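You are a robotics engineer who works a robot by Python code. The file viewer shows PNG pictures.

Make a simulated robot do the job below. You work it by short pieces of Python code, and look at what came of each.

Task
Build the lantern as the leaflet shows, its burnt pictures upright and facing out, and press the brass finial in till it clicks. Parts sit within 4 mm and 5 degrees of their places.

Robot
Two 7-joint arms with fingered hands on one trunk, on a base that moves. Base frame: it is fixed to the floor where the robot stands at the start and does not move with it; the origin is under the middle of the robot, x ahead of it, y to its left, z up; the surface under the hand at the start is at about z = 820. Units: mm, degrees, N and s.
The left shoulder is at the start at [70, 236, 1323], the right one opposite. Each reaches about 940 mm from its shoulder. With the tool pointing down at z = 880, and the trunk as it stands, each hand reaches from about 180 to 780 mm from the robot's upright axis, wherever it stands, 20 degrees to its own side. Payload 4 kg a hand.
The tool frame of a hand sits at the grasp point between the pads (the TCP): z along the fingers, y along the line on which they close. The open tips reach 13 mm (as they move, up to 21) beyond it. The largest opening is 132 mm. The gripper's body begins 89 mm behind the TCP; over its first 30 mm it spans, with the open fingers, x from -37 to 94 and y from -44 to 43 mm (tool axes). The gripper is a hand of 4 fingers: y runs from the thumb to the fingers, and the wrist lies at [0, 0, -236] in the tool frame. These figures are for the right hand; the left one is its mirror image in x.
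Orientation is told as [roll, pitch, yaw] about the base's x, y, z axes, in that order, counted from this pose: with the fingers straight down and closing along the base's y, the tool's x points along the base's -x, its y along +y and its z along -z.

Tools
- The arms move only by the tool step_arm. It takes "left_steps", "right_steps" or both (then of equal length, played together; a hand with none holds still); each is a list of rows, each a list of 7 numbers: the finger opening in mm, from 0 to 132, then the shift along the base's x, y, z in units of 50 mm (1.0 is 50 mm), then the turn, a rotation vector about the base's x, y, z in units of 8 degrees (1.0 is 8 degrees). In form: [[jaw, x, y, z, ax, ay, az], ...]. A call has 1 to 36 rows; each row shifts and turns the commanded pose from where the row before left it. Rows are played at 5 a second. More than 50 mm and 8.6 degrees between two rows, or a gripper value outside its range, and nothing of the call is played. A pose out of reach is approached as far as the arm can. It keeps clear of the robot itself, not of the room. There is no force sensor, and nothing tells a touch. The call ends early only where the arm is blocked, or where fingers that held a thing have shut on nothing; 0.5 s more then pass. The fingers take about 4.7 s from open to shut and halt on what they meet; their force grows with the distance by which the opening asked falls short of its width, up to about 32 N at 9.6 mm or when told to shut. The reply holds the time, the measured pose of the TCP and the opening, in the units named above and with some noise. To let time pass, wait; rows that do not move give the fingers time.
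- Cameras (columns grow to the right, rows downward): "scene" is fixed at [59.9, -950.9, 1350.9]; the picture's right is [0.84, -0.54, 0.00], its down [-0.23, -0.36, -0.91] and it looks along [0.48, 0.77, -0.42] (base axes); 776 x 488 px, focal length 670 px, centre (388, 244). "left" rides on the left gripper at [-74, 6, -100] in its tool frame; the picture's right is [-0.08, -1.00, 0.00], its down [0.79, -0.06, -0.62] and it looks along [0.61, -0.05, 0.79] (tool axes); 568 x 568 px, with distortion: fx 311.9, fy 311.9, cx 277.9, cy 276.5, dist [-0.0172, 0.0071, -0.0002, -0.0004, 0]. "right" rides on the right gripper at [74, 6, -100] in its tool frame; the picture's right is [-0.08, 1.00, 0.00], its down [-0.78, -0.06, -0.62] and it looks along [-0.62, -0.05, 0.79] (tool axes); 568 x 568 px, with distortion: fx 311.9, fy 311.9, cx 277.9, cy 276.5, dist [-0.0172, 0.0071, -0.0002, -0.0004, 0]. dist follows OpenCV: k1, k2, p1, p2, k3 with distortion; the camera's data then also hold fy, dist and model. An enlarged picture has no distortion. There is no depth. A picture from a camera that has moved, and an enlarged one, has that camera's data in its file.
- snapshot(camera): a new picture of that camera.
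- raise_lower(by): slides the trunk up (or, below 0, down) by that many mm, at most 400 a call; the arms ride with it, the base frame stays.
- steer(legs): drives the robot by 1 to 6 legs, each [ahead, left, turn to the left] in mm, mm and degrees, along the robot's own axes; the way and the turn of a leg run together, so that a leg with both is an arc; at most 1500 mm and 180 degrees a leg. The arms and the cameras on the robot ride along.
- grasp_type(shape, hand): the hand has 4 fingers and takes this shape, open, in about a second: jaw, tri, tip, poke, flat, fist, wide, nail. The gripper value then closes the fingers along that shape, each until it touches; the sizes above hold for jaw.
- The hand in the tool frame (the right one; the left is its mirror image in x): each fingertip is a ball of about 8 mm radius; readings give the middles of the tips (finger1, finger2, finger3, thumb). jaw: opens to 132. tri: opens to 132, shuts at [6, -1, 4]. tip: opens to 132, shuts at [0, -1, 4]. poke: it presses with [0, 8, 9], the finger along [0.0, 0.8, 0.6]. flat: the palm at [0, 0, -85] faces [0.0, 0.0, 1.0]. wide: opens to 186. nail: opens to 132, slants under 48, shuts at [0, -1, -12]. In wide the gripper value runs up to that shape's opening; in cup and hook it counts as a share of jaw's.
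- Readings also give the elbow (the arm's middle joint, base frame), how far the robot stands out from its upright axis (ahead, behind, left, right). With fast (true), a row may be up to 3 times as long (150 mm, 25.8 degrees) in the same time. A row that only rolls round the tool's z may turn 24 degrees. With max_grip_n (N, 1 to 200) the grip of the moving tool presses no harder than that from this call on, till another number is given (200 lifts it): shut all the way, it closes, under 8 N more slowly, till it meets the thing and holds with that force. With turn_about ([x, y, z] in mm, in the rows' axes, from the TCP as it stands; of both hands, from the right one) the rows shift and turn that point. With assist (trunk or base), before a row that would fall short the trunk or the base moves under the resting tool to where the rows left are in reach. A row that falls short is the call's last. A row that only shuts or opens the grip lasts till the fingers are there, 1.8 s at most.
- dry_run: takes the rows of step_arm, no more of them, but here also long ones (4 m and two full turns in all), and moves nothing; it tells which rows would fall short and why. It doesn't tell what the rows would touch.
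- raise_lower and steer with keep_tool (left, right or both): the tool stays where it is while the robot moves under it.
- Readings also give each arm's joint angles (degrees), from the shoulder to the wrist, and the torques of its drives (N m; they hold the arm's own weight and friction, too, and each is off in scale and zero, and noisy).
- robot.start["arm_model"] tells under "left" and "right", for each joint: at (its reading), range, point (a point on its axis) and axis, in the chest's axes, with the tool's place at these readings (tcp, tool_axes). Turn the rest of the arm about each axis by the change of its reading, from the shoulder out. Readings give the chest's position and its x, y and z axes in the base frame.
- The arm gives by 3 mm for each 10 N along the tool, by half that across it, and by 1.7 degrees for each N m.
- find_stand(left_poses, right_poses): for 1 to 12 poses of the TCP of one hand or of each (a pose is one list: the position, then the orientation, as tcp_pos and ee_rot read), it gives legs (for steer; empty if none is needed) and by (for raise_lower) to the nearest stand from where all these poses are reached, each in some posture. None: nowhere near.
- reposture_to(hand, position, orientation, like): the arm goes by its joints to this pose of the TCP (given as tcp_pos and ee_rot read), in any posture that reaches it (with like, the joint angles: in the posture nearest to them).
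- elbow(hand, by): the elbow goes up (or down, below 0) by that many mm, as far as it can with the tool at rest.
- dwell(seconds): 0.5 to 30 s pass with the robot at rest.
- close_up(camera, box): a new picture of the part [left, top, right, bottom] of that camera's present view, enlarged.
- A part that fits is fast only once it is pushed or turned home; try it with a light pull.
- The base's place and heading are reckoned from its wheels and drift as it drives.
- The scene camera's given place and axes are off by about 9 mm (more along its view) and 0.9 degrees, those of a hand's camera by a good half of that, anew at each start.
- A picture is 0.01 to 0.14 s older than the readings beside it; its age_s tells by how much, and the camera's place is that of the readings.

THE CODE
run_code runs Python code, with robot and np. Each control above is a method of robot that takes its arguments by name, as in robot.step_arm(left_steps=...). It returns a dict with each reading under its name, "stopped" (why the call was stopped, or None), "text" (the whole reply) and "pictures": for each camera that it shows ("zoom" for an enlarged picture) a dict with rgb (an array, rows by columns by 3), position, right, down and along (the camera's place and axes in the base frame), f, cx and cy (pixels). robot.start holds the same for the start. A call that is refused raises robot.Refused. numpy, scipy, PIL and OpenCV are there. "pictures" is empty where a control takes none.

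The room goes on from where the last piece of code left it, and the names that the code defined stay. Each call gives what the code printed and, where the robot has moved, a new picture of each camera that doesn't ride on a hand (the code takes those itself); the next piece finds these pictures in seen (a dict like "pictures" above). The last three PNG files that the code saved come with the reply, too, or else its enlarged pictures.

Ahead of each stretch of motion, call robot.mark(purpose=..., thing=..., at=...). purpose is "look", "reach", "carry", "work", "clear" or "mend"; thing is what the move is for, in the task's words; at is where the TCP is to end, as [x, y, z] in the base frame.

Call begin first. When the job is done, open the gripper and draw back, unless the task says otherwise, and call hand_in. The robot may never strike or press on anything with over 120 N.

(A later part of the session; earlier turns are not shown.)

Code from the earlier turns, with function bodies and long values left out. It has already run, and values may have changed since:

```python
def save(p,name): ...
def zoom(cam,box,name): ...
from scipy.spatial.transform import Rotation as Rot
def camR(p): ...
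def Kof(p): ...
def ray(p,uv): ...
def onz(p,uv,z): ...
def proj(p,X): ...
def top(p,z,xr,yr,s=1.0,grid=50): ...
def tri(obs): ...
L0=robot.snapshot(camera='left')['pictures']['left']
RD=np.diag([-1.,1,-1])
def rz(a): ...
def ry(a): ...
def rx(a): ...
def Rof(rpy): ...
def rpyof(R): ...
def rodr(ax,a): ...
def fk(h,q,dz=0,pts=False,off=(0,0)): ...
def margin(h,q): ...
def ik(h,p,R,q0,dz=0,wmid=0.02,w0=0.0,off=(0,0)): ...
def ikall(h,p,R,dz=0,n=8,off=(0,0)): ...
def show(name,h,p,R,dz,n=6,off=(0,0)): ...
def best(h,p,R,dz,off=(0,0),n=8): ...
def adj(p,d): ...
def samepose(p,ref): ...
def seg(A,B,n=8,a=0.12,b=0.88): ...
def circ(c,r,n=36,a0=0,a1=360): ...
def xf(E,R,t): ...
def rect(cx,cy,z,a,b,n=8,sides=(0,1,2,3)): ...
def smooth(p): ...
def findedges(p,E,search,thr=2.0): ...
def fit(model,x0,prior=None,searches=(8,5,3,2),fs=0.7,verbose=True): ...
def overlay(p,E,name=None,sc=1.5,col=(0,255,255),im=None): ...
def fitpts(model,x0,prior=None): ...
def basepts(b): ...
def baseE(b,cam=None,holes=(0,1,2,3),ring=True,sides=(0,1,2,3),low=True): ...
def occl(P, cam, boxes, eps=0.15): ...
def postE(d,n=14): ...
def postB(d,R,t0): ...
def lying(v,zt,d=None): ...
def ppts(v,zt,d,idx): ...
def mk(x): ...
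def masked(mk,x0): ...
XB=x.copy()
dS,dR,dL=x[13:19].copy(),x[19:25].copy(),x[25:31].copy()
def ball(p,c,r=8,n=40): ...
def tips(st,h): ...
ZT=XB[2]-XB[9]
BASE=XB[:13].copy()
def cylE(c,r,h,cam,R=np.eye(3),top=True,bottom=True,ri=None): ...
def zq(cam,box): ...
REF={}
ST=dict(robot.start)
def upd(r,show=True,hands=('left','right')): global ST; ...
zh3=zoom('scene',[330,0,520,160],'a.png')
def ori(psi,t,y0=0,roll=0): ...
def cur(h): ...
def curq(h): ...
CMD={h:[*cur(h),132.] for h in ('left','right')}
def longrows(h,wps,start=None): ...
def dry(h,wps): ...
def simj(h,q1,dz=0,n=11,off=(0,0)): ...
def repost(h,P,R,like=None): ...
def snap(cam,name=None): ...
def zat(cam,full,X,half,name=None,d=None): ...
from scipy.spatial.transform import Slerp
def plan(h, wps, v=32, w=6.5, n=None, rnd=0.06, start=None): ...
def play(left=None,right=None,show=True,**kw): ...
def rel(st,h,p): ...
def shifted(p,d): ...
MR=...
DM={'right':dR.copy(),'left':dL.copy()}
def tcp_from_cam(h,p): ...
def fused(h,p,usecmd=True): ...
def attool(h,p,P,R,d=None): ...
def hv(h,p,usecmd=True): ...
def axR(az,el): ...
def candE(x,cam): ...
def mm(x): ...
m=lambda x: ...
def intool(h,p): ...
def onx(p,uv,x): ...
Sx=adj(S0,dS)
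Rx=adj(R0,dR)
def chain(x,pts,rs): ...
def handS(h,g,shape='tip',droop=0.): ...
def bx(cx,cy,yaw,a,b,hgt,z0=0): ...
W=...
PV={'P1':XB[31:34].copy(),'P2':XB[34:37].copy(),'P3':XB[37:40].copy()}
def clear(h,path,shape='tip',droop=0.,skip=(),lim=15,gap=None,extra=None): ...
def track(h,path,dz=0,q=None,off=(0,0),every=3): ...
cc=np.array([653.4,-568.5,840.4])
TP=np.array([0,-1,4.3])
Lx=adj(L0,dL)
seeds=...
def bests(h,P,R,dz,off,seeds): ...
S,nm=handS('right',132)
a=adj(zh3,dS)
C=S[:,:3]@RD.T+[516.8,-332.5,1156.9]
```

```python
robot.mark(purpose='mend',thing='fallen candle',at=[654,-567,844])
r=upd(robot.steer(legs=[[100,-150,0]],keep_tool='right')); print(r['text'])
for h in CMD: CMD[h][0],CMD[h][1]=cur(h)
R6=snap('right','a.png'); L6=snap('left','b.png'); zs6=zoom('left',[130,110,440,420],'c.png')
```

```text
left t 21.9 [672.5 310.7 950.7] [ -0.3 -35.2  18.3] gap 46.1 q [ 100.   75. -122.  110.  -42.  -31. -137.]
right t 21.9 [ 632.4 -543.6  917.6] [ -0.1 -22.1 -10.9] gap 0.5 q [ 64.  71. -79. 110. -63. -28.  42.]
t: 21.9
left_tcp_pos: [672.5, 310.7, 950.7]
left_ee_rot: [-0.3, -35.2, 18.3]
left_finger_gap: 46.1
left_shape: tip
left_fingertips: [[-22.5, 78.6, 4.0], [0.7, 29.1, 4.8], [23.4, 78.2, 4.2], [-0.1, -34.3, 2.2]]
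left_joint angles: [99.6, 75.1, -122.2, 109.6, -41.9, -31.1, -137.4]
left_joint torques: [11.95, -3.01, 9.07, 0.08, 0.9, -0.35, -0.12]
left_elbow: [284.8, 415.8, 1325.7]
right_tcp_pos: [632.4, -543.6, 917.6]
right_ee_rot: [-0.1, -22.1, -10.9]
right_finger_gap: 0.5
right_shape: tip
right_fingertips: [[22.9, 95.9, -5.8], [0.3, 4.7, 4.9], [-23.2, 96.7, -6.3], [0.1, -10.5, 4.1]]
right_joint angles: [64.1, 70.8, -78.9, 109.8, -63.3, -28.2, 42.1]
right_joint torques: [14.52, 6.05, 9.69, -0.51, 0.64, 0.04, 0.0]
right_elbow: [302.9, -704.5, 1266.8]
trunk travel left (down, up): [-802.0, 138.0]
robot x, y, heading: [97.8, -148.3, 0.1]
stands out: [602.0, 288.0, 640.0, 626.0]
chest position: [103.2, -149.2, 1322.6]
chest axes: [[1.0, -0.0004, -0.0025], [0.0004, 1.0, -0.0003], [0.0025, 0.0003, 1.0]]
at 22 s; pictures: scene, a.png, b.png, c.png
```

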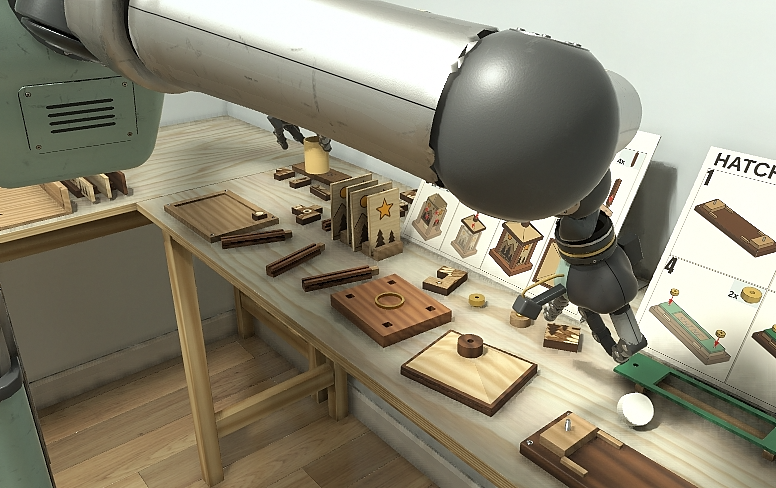

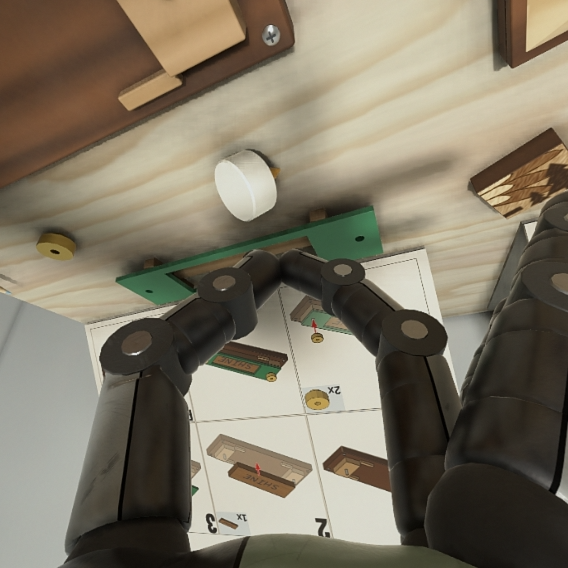

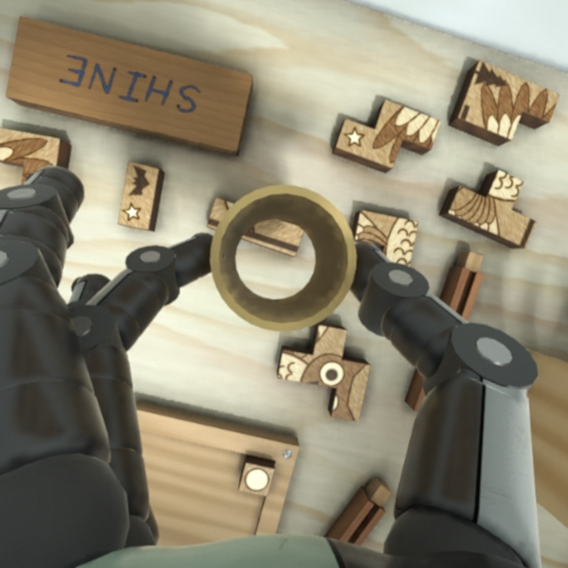

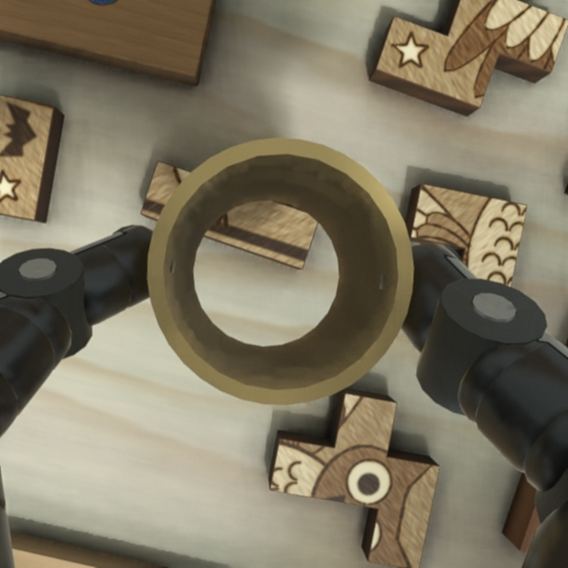

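```python
VP4=[hv('left',zq('left',b)) for b in ([390,240,560,420],[260,160,560,440])]; L6v=hv('left',L6)
def OFF(): return (ST['chest position'][0]-3.2,ST['chest position'][1]+0.7)
def DZ(): return ST['chest position'][2]-1322
zc6=zoom('right',[187,127,307,247],'a.png'); p=hv('right',zc6)
def mm(x):
    R=axR(x[3],x[4]); c=x[:3]-R[:,2]*8.5
    return [(hv('right',R6),[c,c+R[:,2]*37.4],[(232.5,191.5),(279,169)])]
x=fitpts(mm,[655,-570,840.4,63,-41],lambda x:np.r_[(x[2]-840.4)*5,(x[4]+41)/2]); print(x)
cc=x[:3].copy()
Ra=ori(63,-30,0,4); pa=cc-Ra@TP
way=plan('right',[(pa-Ra[:,2]*10+[0,0,32],Ra,54)])
clear('right',way,droop=1); clear('right',[(pa,Ra,54)],droop=0.3); track('right',way+[(pa,Ra,54)],DZ(),off=OFF(),every=5)
dry('right',[way[len(way)//2],way[-1],(pa,Ra,54)]);
```

```text
pts rms 0.10004427870459487
[ 653.73 -570.14  840.4    63.75  -40.8 ]
clearance: []
clearance: [(('screw', 'f1'), (-4.8, 0)), (('table', 'th'), (7.7, 0)), (('green', 'th'), (8.0, 0)), (('hblock', 'f1'), (11.1, 0)), (('hbase', 'f3'), (12.0, 0)), (('hbase', 'f2'), (12.4, 0)), (('table', 'f2'), (13.1, 0))]
0 [ 67.  70. -82. 108. -64. -26.  40.] 0.0 20
5 [  89.   56. -108.   91.  -70.   -8.   19.] 0.0 14
10 [  96.   36. -129.   72.  -73.    9.   -7.] 0.0 11
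15 [  91.   19. -140.   54.  -78.   18.  -31.] 0.0 6
16 [  84.   18. -138.   47.  -77.   16.  -33.] 0.0 7
every row is in reach
at 22 s; pictures: scene, a.png
```

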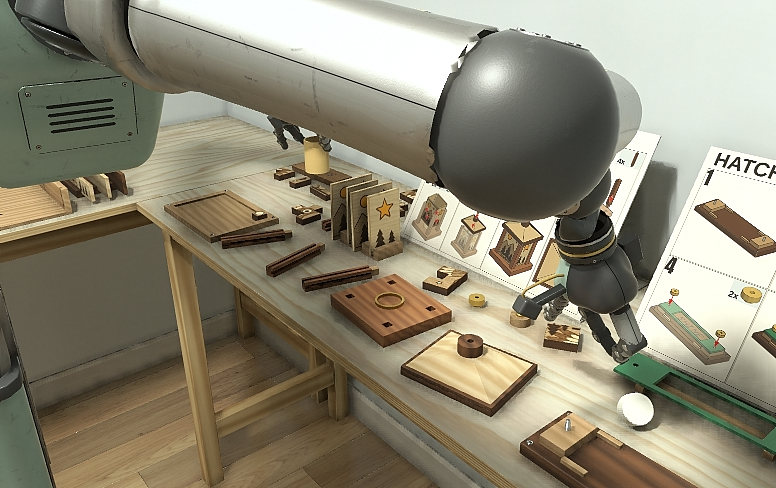

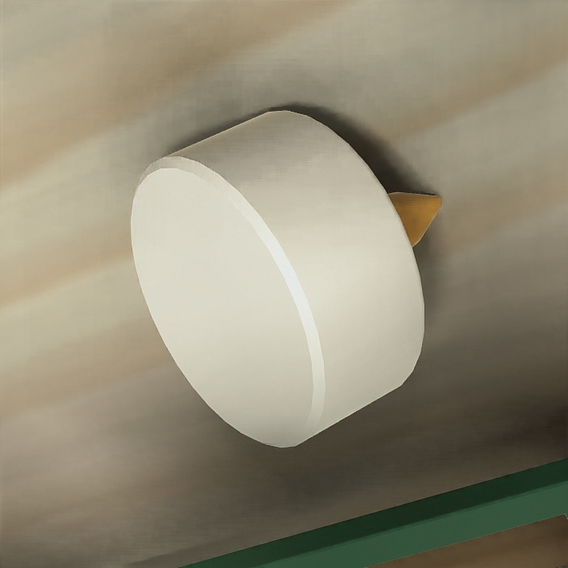

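```python
save(REF['hatch'],'a.png'); save(REF['rhatch'],'b.png'); save(VP4[0],'c.png')
```

```text
at 22 s; pictures: a.png, b.png, c.png
```

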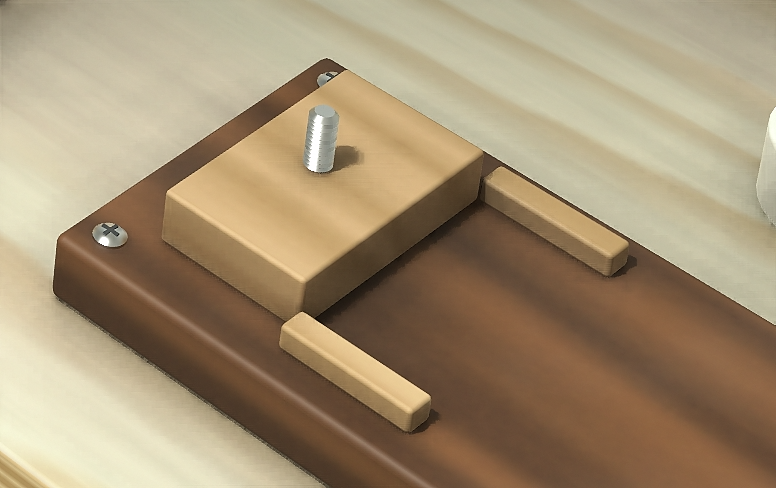

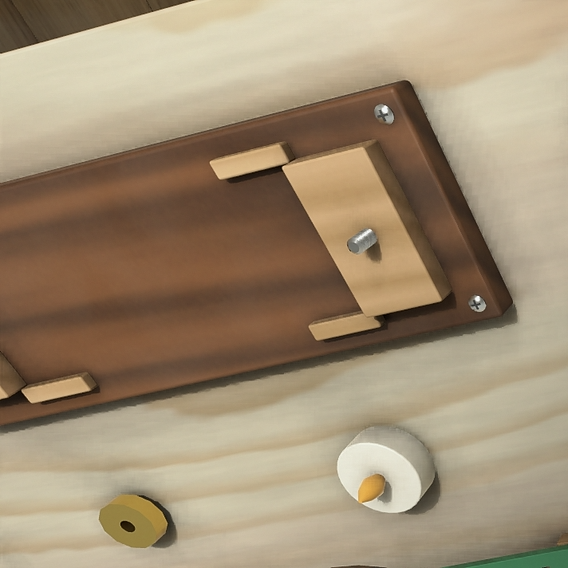

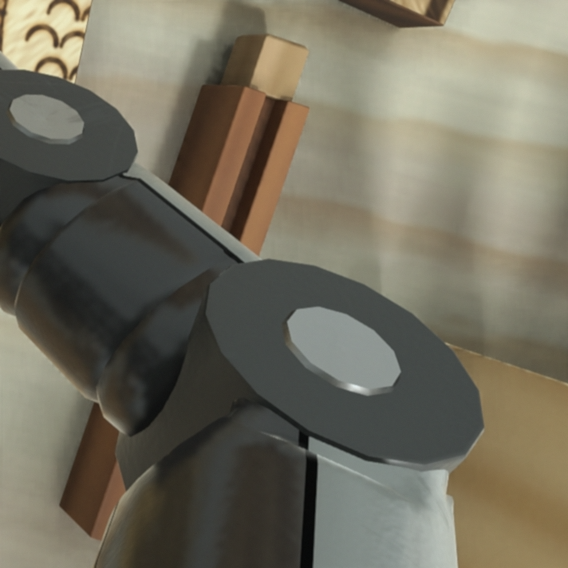

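```python
a=adj(REF['hatch'],dS); b=adj(REF['rhatch'],dR)
for nm,u,v in [('stud',(323,112),(354,246)),('b1',(166,193),(368,147)),('b2',(303,280),(283,167)),('b3',(482,151),(365,316)),('b4',(346,69),(444,300)),('c1',(58,238),(402,85)),('c2',(328,58),(504,312))]: print(nm,*tri([(a,u),(b,v)]))
s=tri([(a,(323,112)),(b,(354,246))])[0]
W['screw']=bx(s[0],s[1]-3,0,4,4,s[2]-ZT); W['hblock']=bx(s[0],s[1]-3,7,31,21,27)
_hs=handS
def handS(h,g,shape='tip',droop=0.):
    S,nm=_hs(h,g,shape,droop); k=np.array([n=='cam' for n in nm]); S[k,2]-=4; S[k,0]-=2*np.sign(S[k,0]); return S,nm
def turnpath(c0,c1,Ra,Rb,lift,n,g):
    sl=Slerp([0,1],Rot.from_matrix([Ra,Rb])); out=[]
    for u in np.linspace(0,1,n+1)[1:]:
        s=np.clip((u-0.06)/0.84,0,1); s=0.5*s+0.5*(3*s*s-2*s**3); R=sl(s).as_matrix()
        out.append((c0+(c1-c0)*s+[0,0,lift*min(1,u/0.17,(1-u)/0.25)]-R@TP,R,g))
    return out
for tp,rl in [(30,4),(33,5)]:
    Ra=ori(63.5,-tp,0,rl); pa=cc-Ra@TP; clear('right',[(pa,Ra,54)],droop=0.3); clear('right',[(pa,Ra,36)],droop=1)
    for az,c1 in [(-25,cc+[4,20,0]),(-15,cc+[8,35,0])]:
        Rb=ori(az,54,0,11); tn=turnpath(cc,c1,Ra,Rb,20,24,0); fl=Ra.T@axR(63.5,-41)[:,2]
        print(tp,az,'final flame',np.degrees(np.arcsin((Rb@fl)[2])),np.degrees(np.arctan2((Rb@fl)[1],(Rb@fl)[0])),np.degrees(Rot.from_matrix(Rb@Ra.T).magnitude())); clear('right',tn,droop=1,gap=36,lim=10)
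```

```text
stud [ 549.76 -555.06  863.4 ] [0.06720629228914332, 0.06720629228906477]
b1 [ 519.47 -543.36  848.21] [0.31092955642512604, 0.3109295564252083]
b2 [ 523.15 -577.33  849.56] [0.16501548257737225, 0.16501548257753493]
b3 [ 581.12 -570.43  850.04] [0.08933035954551011, 0.08933035954522366]
b4 [ 577.82 -536.27  849.1 ] [0.2624094380763714, 0.2624094380762726]
c1 [ 503.17 -529.8   834.03] [1.1353872698182712, 1.1353872698183223]
c2 [ 590.14 -520.35  835.53] [0.9616994003209568, 0.96169940032093]
clearance: [(('table', 'th'), (7.7, 0)), (('green', 'th'), (7.8, 0)), (('screw', 'f1'), (9.2, 0)), (('hblock', 'f1'), (11.3, 0)), (('hbase', 'f3'), (11.5, 0)), (('hbase', 'f2'), (12.2, 0)), (('table', 'f2'), (13.1, 0))]
clearance: [(('hbase', 'f3'), (-5.4, 0)), (('hblock', 'f1'), (0.3, 0)), (('table', 'f3'), (4.3, 0)), (('table', 'th'), (8.4, 0)), (('green', 'th'), (11.3, 0)), (('table', 'f2'), (12.5, 0)), (('hbase', 'f1'), (13.3, 0)), (('hblock', 'f3'), (14.7, 0))]
30 -25 final flame 41.368537193339726 -38.491531529544254 123.88221918244373
clearance: [(('hbase', 'f3'), (-4.1, 0)), (('roof', 'cam'), (2.3, 23)), (('hblock', 'f1'), (4.4, 5)), (('table', 'th'), (5.0, 23)), (('hbase', 'f1'), (6.0, 8)), (('hbase', 'th'), (6.7, 23)), (('hblock', 'th'), (6.7, 23)), (('table', 'f1'), (6.8, 23)), (('screw', 'palm'), (7.3, 23)), (('table', 'f3'), (9.2, 0)), (('table', 'cam'), (9.5, 23))]
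30 -15 final flame 41.368537193339726 -28.491531529544265 117.44914733198175
clearance: [(('hbase', 'f3'), (-4.1, 0)), (('table', 'th'), (5.0, 23)), (('hblock', 'f1'), (5.2, 0)), (('screw', 'palm'), (5.3, 23)), (('table', 'f1'), (6.8, 23)), (('roof', 'cam'), (8.7, 23)), (('table', 'f3'), (9.2, 0)), (('hbase', 'f1'), (9.3, 8)), (('table', 'cam'), (9.5, 23))]
clearance: [(('green', 'th'), (6.2, 0)), (('table', 'th'), (7.1, 0)), (('screw', 'f1'), (11.0, 0)), (('hbase', 'f3'), (11.5, 0)), (('hbase', 'f2'), (12.4, 0)), (('hblock', 'f1'), (13.6, 0)), (('table', 'f2'), (13.7, 0))]
clearance: [(('hbase', 'f3'), (-5.9, 0)), (('hblock', 'f1'), (2.6, 0)), (('table', 'f3'), (4.7, 0)), (('table', 'th'), (7.9, 0)), (('green', 'th'), (9.6, 0)), (('table', 'f2'), (13.0, 0)), (('hblock', 'f3'), (14.0, 0))]
33 -25 final flame 44.0544311257155 -40.61183906991532 126.25246451760617
clearance: [(('hbase', 'f3'), (-4.0, 0)), (('roof', 'cam'), (2.3, 23)), (('table', 'th'), (5.0, 23)), (('hblock', 'f1'), (5.4, 6)), (('hbase', 'th'), (6.7, 23)), (('hblock', 'th'), (6.7, 23)), (('hbase', 'f1'), (6.8, 8)), (('table', 'f1'), (6.8, 23)), (('screw', 'palm'), (7.3, 23)), (('table', 'cam'), (9.5, 23)), (('table', 'f3'), (9.6, 0))]
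33 -15 final flame 44.0544311257155 -30.61183906991532 119.95483391814817
clearance: [(('hbase', 'f3'), (-4.0, 0)), (('table', 'th'), (5.0, 23)), (('screw', 'palm'), (5.3, 23)), (('table', 'f1'), (6.8, 23)), (('hblock', 'f1'), (6.9, 6)), (('roof', 'cam'), (8.7, 23)), (('table', 'cam'), (9.5, 23)), (('table', 'f3'), (9.6, 0))]
at 22 s; pictures: none, as the robot has not moved
```

```python
Ra=ori(63.5,-32,0,4.5); pa=cc-Ra@TP
way=plan('right',[(pa-Ra[:,2]*8+[0,0,22],Ra,54)])
r=play(right=way)
zc7=zoom('right',[150,110,410,370],'a.png'); R7=snap('right','b.png'); zt7=zoom('scene',[575,355,705,437],'c.png')
```

```text
right t 26.3 [ 655.9 -564.5  871.5] [ 5.6 31.9 66.3] gap 54.1 q [  87.   19. -135.   50.  -82.   14.  -34.]
   err [-0.58 -0.28 -1.38] [ 0.09  0.24 -0.16] tips [[22.6, 101.3, -9.7], [-0.6, 34.8, 5.1], [-22.6, 100.5, -10.3], [0.0, -37.6, 3.2]]
at 26 s; pictures: scene, a.png, b.png, c.png
```

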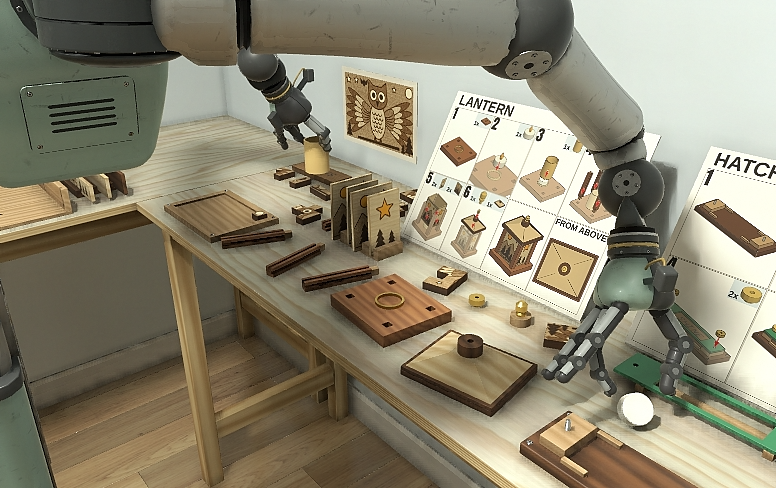

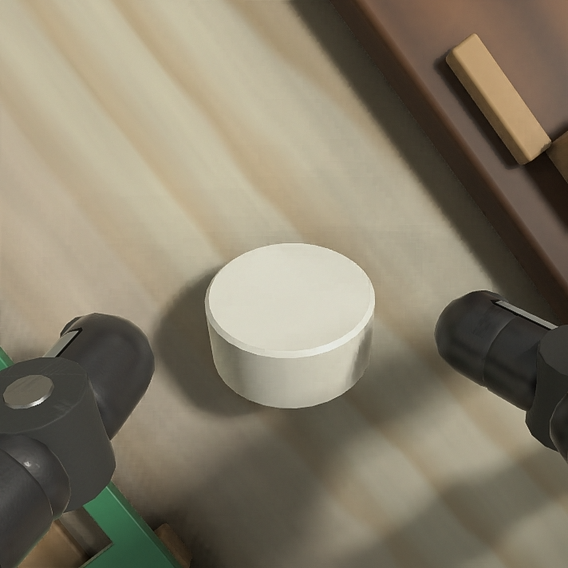

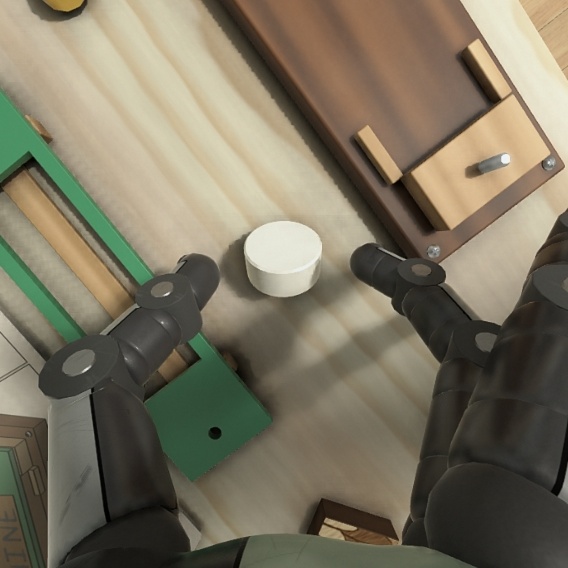

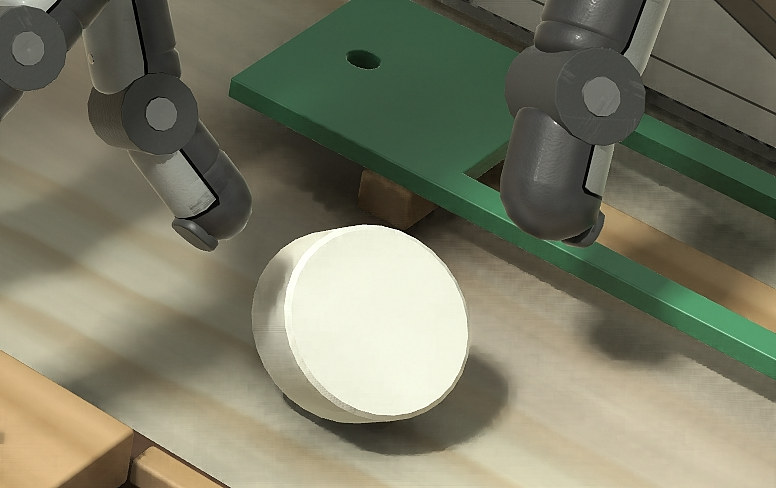

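```python
def candE(x,cam,H=17.):
    R=axR(x[3],x[4]); c=x[:3]-R[:,2]*9; v=R.T@(cam['position']-c); a=np.degrees(np.arctan2(v[1],v[0])); da=np.degrees(np.arccos(min(1,19/np.hypot(v[0],v[1]))))
    if v[2]<8: E=[circ((0,0,0),18,20,a+125,a+235),circ((0,0,1),19,24,a-.8*da,a+.8*da),circ((0,0,H),19,30,a-.9*da,a+.9*da)]
    else: E=[circ((0,0,H),19,40),circ((0,0,0.7),18.8,24,a-.9*da,a+.9*da)]
    for s in (-1,1):
        b=np.radians(a+s*da); E.append(seg((19*np.cos(b),19*np.sin(b),1),(19*np.cos(b),19*np.sin(b),16),12))
    return xf(np.vstack(E),R,c)
p=hv('right',zc7); a=adj(zt7,dS)
def mm(x):
    R=axR(x[3],x[4]); c=x[:3]-R[:,2]*9
    return [(p,[c],[(290,295)]),(shifted(a,x[5:8]),[c],[(380,320)])]
x=fitpts(mm,[*cc,63.5,-41,0,-3,0],lambda x:np.r_[(x[5:8]-[0,-4,-0.7])/1.5,(x[4]+41),x[3]-63.5]); print(x)
m=lambda x:[(p,candE(x,p,x[8])),(shifted(a,x[5:8]),candE(x,a,x[8]))]
x=fit(m,np.r_[x,17],lambda x:(x[5:8]-[0,-4,-0.7])/3,searches=(8,5,3,2)); print(x); XC=x.copy(); a=shifted(a,x[5:8])
def arc(p,c,r,a0,a1,n=24):
    # silhouette arc of a ball; angles in picture (0=right, 90=down)
    v=c-p['position']; D=np.linalg.norm(v); v=v/D; e1=p['right']-v*(p['right']@v); e1/=np.linalg.norm(e1); e2=np.cross(v,e1); t=np.radians(np.linspace(a0,a1,n))[:,None]
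    return np.c_[c+r*(e1*np.cos(t)+e2*np.sin(t)),-e1*np.sin(t)+e2*np.cos(t)]
F=tri([(p,(474,330)),(a,(214,203))])[0]; T=tri([(p,(107,361)),(a,(549,192))])[0]
m2=lambda y:[(p,np.vstack([arc(p,y[:3],y[3],115,265),arc(p,y[4:7],y[7],-95,30)])),(a,np.vstack([arc(a,y[:3],y[3],-30,75),arc(a,y[4:7],y[7],80,185)]))]
y=fit(m2,[*F,7.4,*T,9],searches=(6,4,2)); print(y)
mid=(y[:3]+y[4:7])/2; P_,R_=fused('right',zc7); print('tips in tool',R_.T@(y[:3]-P_),R_.T@(y[4:7]-P_)); print('candle-mid',x[:3]-mid,'planned',pa-CMD['right'][0]); ax=y[:3]-y[4:7]; print('axis angle',np.degrees(np.arcsin(ax@axR(x[3],x[4])[:,2]/np.linalg.norm(ax))))
overlay(p,np.vstack([m(x)[0][1],m2(y)[0][1]]),'a.png'); overlay(a,np.vstack([m(x)[1][1],m2(y)[1][1]]),'b.png');
```

```text
pts rms 0.9964927599310913
[ 652.61 -567.26  840.2    63.5   -41.     -1.5    -1.55   -0.58]
  n 98 ok 97 med px 0.11 inl 1.00
  n 98 ok 98 med px 0.13 inl 1.00
  sd [0.03 0.03 0.21 0.18 0.12 0.5  0.33 0.44 0.08]
[ 652.35 -567.76  838.86   63.94  -41.37   -2.79   -2.75   -0.53   17.25]
  n 48 ok 47 med px 0.42 inl 0.87
  n 48 ok 48 med px 0.28 inl 0.98
  sd [0.14 0.1  0.1  0.13 0.14 0.04 0.09 0.12]
[ 623.69 -549.33  869.33    7.7   687.95 -580.72  865.15    9.52]
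tips in tool [-1.9  35.58  5.68] [ -1.68 -36.03   3.95]
candle-mid [ -3.47  -2.73 -28.38] planned [ -2.37  -3.56 -28.76]
axis angle -2.2259456133973683
at 26 s; pictures: a.png, b.png
```

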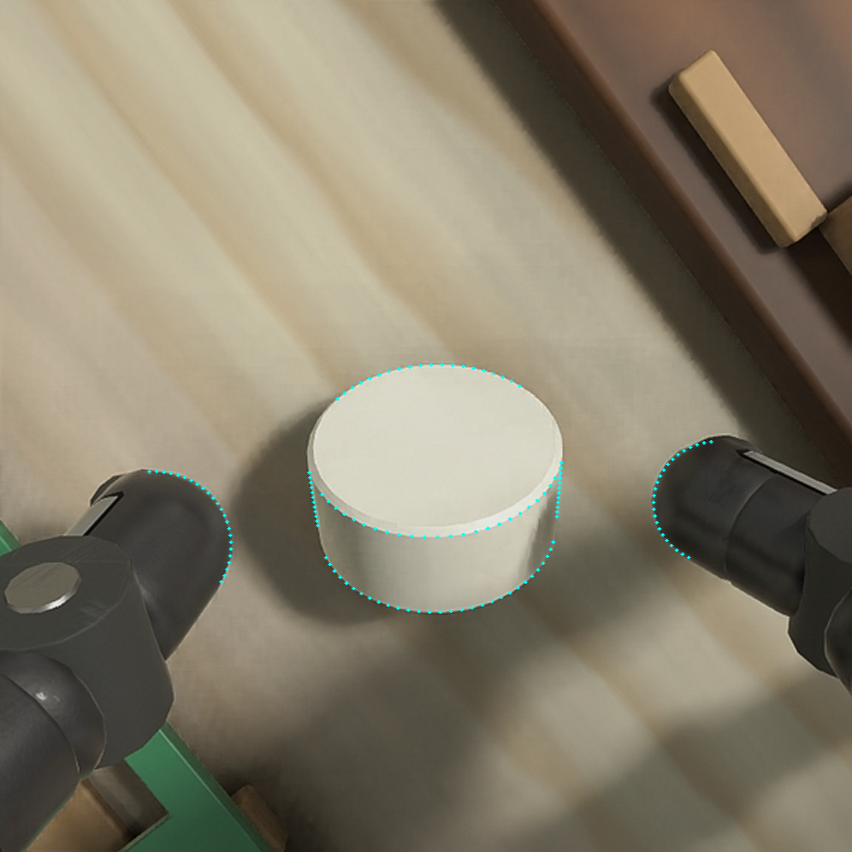

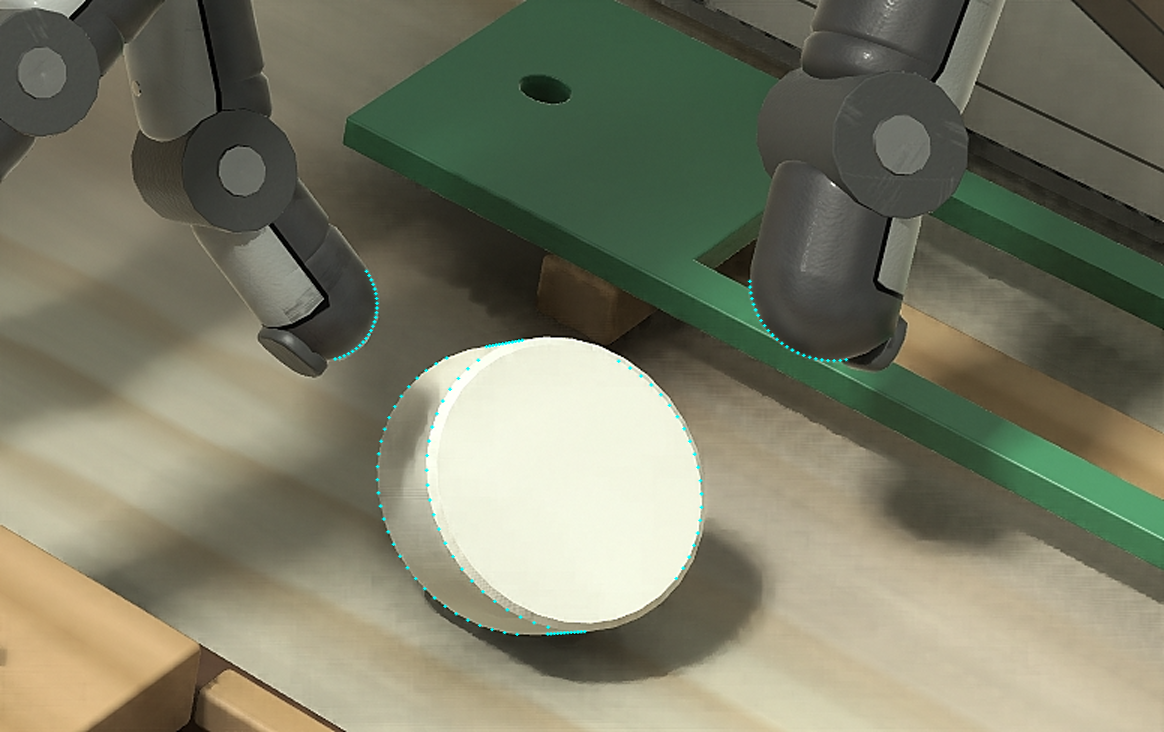

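```python
DM['right'][3:]+=MR['right'][1].T@np.array([1.8,-0.8,-0.7])
Ra2=rz(-3)@Ra
pa=CMD['right'][0]+Ra@TP+(x[:3]-mid)-0.9*Ra[:,1]-Ra2@TP; Ra=Ra2
r=play(right=plan('right',[(pa,Ra,47)],n=5))
def tipfit(p,a,P,R,g,arcs_a):
    F=P+R@[0,g/2+7.6,5.1]; T=P+R@[0,-g/2-9.5,3.3]
    m2=lambda y:[(p,np.vstack([arc(p,y[:3],7.7,115,265),arc(p,y[3:6],9.5,-95,30)])),(a,np.vstack([arc(a,y[:3],7.7,*arcs_a[0]),arc(a,y[3:6],9.5,*arcs_a[1])]))]
    return m2,np.r_[F,T]
zc8=zoom('right',[150,130,410,390],'a.png'); zt8=zoom('scene',[575,355,705,437],'b.png')
p=hv('right',zc8); P_,R_=fused('right',zc8)
m=lambda x:[(p,candE(np.r_[x,63.9,-41.4],p,17.25))]
x=fit(m,P_+R_@[0,0,4.3],searches=(14,10,6,3,2)); print(x,'in tool',R_.T@(x-P_)); overlay(*m(x)[0],'a.png');
```

```text
right t 27.7 [ 655.2 -569.1  842.5] [ 5.3 31.7 63.3] gap 46.9 q [  82.   16. -136.   41.  -81.   17.  -36.]
   err [ 1.26 -1.72 -1.93] [ 0.17 -0.09 -0.01] tips [[22.5, 102.2, -11.8], [0.4, 30.9, 4.4], [-23.3, 102.2, -12.2], [0.2, -33.2, 2.8]]
  n 98 ok 98 med px 0.28 inl 0.87
  sd [0.02 0.03 0.11]
[ 652.07 -569.38  840.04] in tool [-0.01  1.65  4.15]
at 28 s; pictures: scene, b.png, a.png
```

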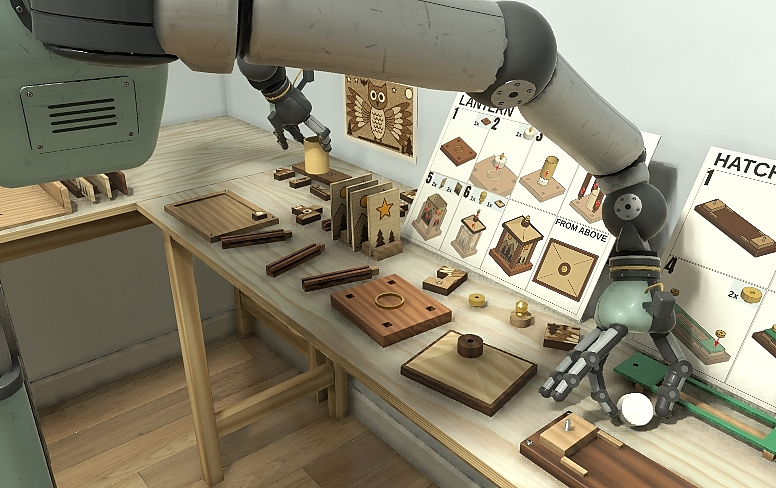

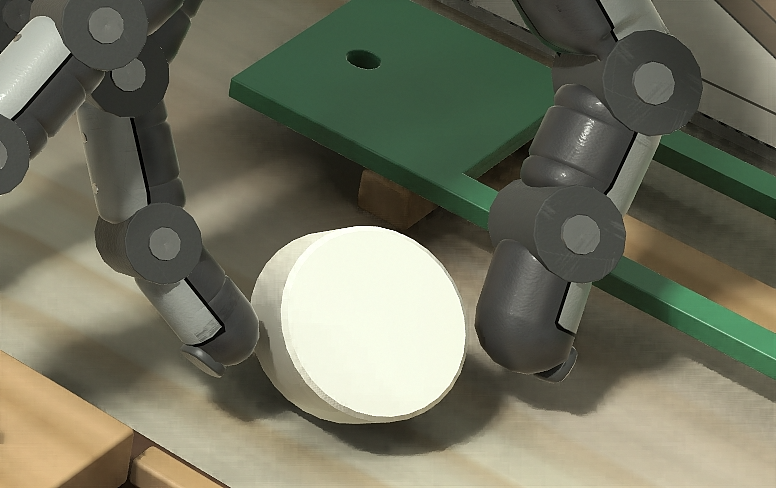

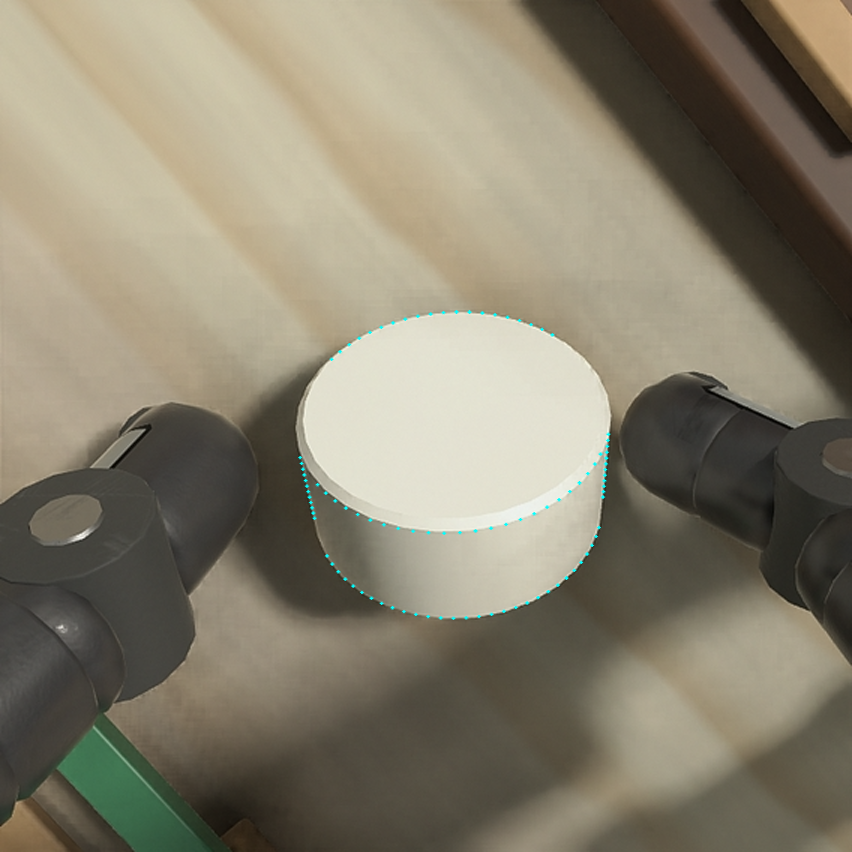

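```python
pa=CMD['right'][0]+1.6*Ra[:,1]
r=play(right=[(pa,Ra,42),(pa,Ra,0),(pa+[0,0,4],Ra,0),(pa+[0,0,11],Ra,0)],max_grip_n=4)
fl=R_.T@axR(63.9,-41.4)[:,2]
def candintool(x0,name='a.png'):
    z=zq('right',[150,130,410,390]); p=intool('right',z)
    m=lambda x:[(p,candE(x,p,17.25))]
    x=fit(m,x0,searches=(10,6,3,2)); overlay(*m(x)[0],name); return x
xc0=np.array([0,0,4.15,np.degrees(np.arctan2(fl[1],fl[0])),np.degrees(np.arcsin(fl[2]))]); print(xc0)
xc=candintool(xc0); print(xc, ST['left_finger_gap'])
```

```text
right t 29.6 [ 653.3 -567.9  853.9] [ 5.3 31.8 63.2] gap 34.8 q [  84.   17. -135.   44.  -82.   15.  -34.]
   err [ 0.75 -1.31 -1.65] [ 0.08 -0.04 -0.11] tips [[23.2, 92.2, -2.8], [0.0, 22.6, 4.7], [-23.0, 91.9, -2.4], [0.1, -27.6, 2.4]]
[   0.      0.      4.15 -179.54    9.62]
  n 98 ok 97 med px 0.14 inl 0.98
  sd [0.08 0.02 0.09 0.16 0.11]
[  -0.31   -1.48    4.01 -181.26    9.77] 46.1
at 30 s; pictures: scene, a.png
```

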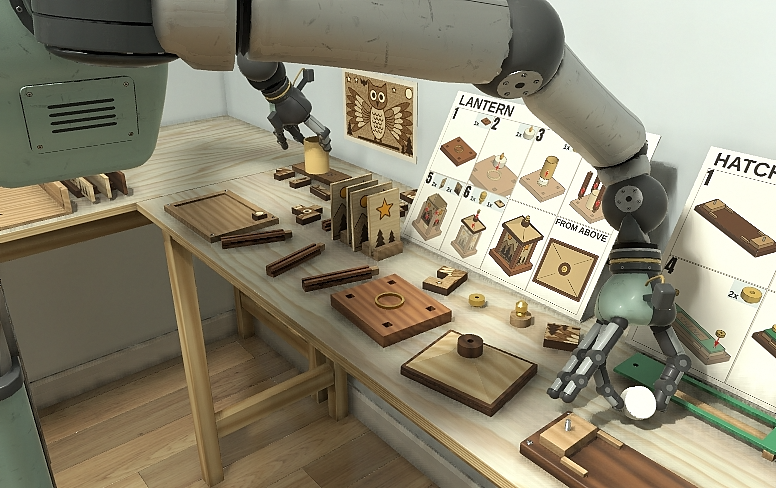

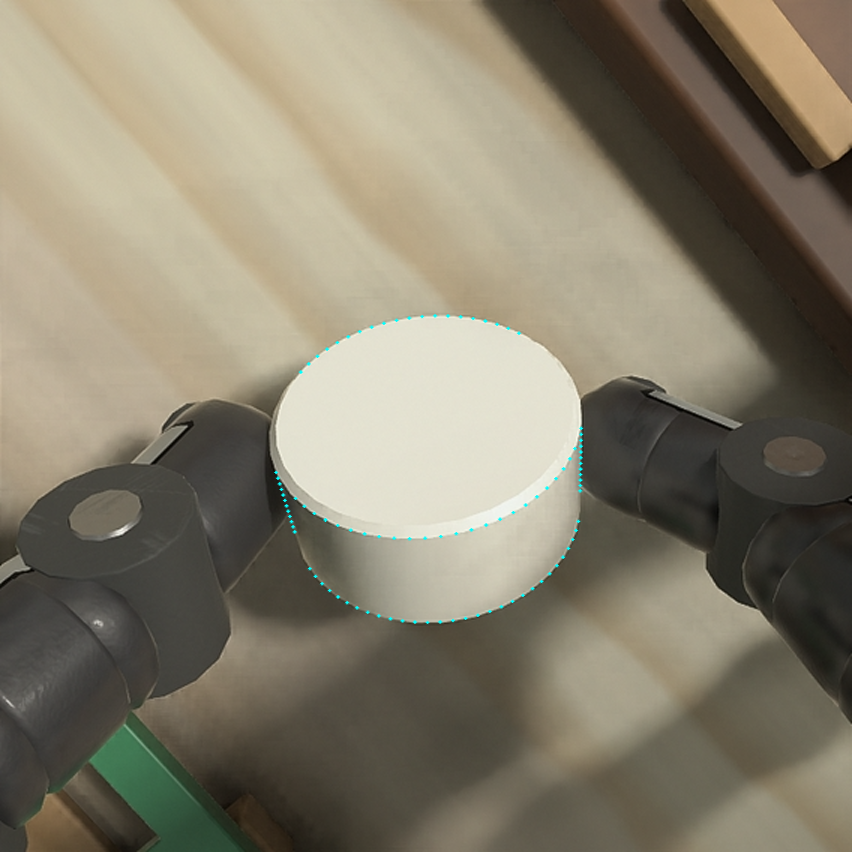

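```python
Rb=ori(-15,54,0,10.5); c0=CMD['right'][0]+Ra@TP; c1=np.array([670,-535,842.])
sl=Slerp([0,1],Rot.from_matrix([Ra,Rb])); tn=[]; n=22
vel=np.minimum(1,np.minimum(np.arange(n)+1,n-1-np.arange(n))/3.); ss=np.cumsum(vel)/vel.sum()
for i,s in enumerate(ss):
    u=(i+1)/n; R=sl(min(s,1)).as_matrix(); c=c0+(c1-c0)*s; c[2]=np.interp(u,[0,.15,.7,1],[c0[2],860,858,c1[2]]); tn.append((c-R@TP,R,0))
clear('right',tn,droop=1.05,gap=35,lim=10); dry('right',tn)
print(max(np.linalg.norm(r[4:])*8 for r in longrows('right',tn)))
```

```text
clearance: [(('hbase', 'f3'), (4.6, 0)), (('table', 'th'), (6.9, 21)), (('table', 'f1'), (7.0, 21)), (('hblock', 'f1'), (7.9, 4)), (('screw', 'palm'), (8.9, 21)), (('hbase', 'f1'), (9.4, 6))]
every row is in reach
6.1544711233845195
at 30 s; pictures: scene
```

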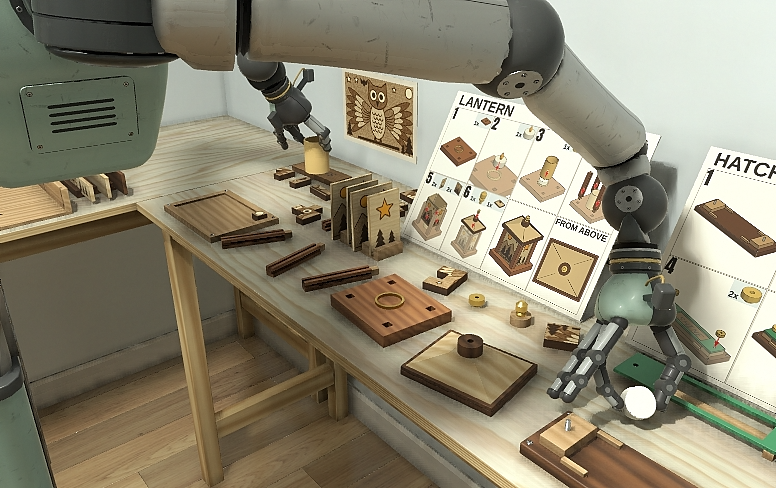

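```python
r=play(right=tn)
R8=snap('right','b.png'); zt9=zoom('scene',[520,330,680,430],'c.png')
xc=candintool(xc); print(xc, ST['left_finger_gap'])
```

```text
right t 35.2 [ 669.2 -534.8  843.2] [ 17.6 -52.8 -29.3] gap 34.8 q [  63.   66. -121.  105.   27.  -44.   13.]
   err [ 2.42 -1.21 -1.47] [ 0.   -0.12 -0.14] tips [[22.9, 89.4, -2.1], [0.0, 22.6, 4.7], [-23.0, 88.8, -2.1], [0.1, -27.6, 2.4]]
  n 98 ok 98 med px 0.18 inl 0.95
  sd [0.08 0.02 0.1  0.16 0.12]
[  -0.29   -1.46    3.99 -181.33    9.67] 46.1
at 35 s; pictures: scene, b.png, c.png, a.png
```

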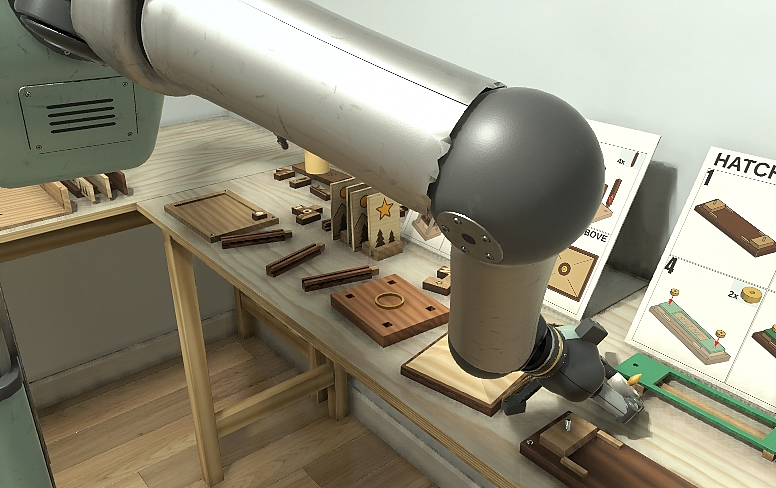

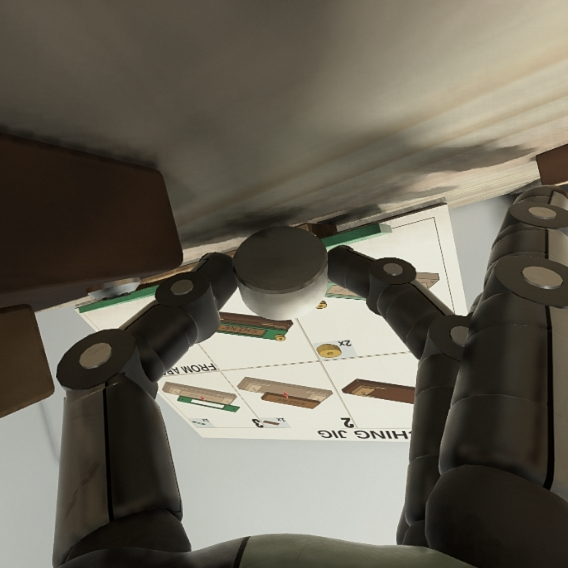

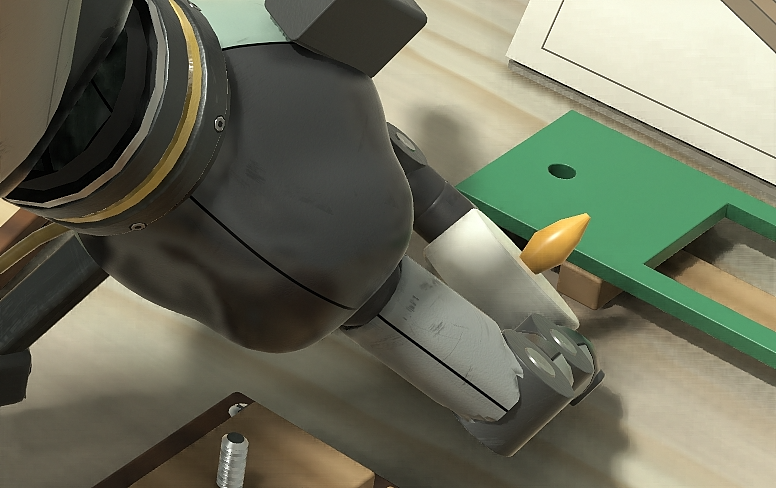

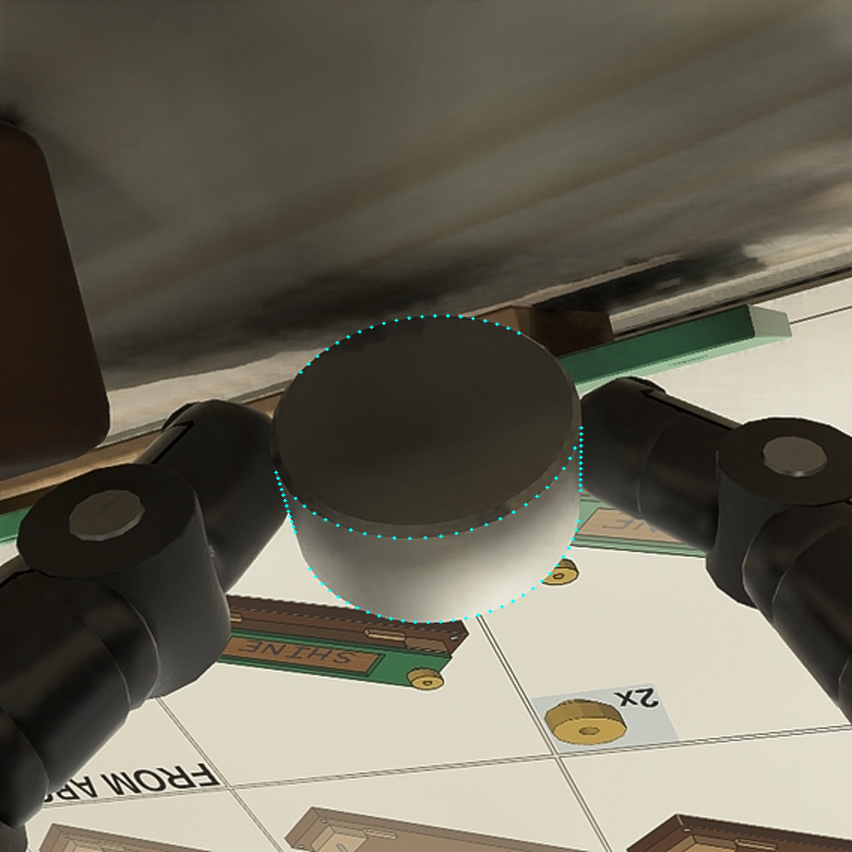

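```python
pb=CMD['right'][0]+[-1,0.5,-2.8]
r=play(right=[(pb,Rb,0),(pb,Rb,0),(pb,Rb,56)])
print(ST['right_elbow'])
R9=snap('right','b.png'); zt9=zoom('scene',[520,330,680,430],'c.png'); zc9=zoom('right',[150,130,410,390],'a.png')
```

```text
right t 37.2 [ 666.4 -532.8  840.5] [ 17.6 -52.8 -29.3] gap 55.3 q [  62.   66. -121.  105.   27.  -44.   13.]
   err [ 0.62  0.29 -1.37] [ 0.   -0.12 -0.14] tips [[22.8, 100.2, -9.7], [-0.4, 35.1, 5.0], [-22.8, 101.8, -12.4], [0.3, -37.5, 2.6]]
[309.7, -693.8, 1230.3]
at 37 s; pictures: scene, b.png, c.png, a.png
```

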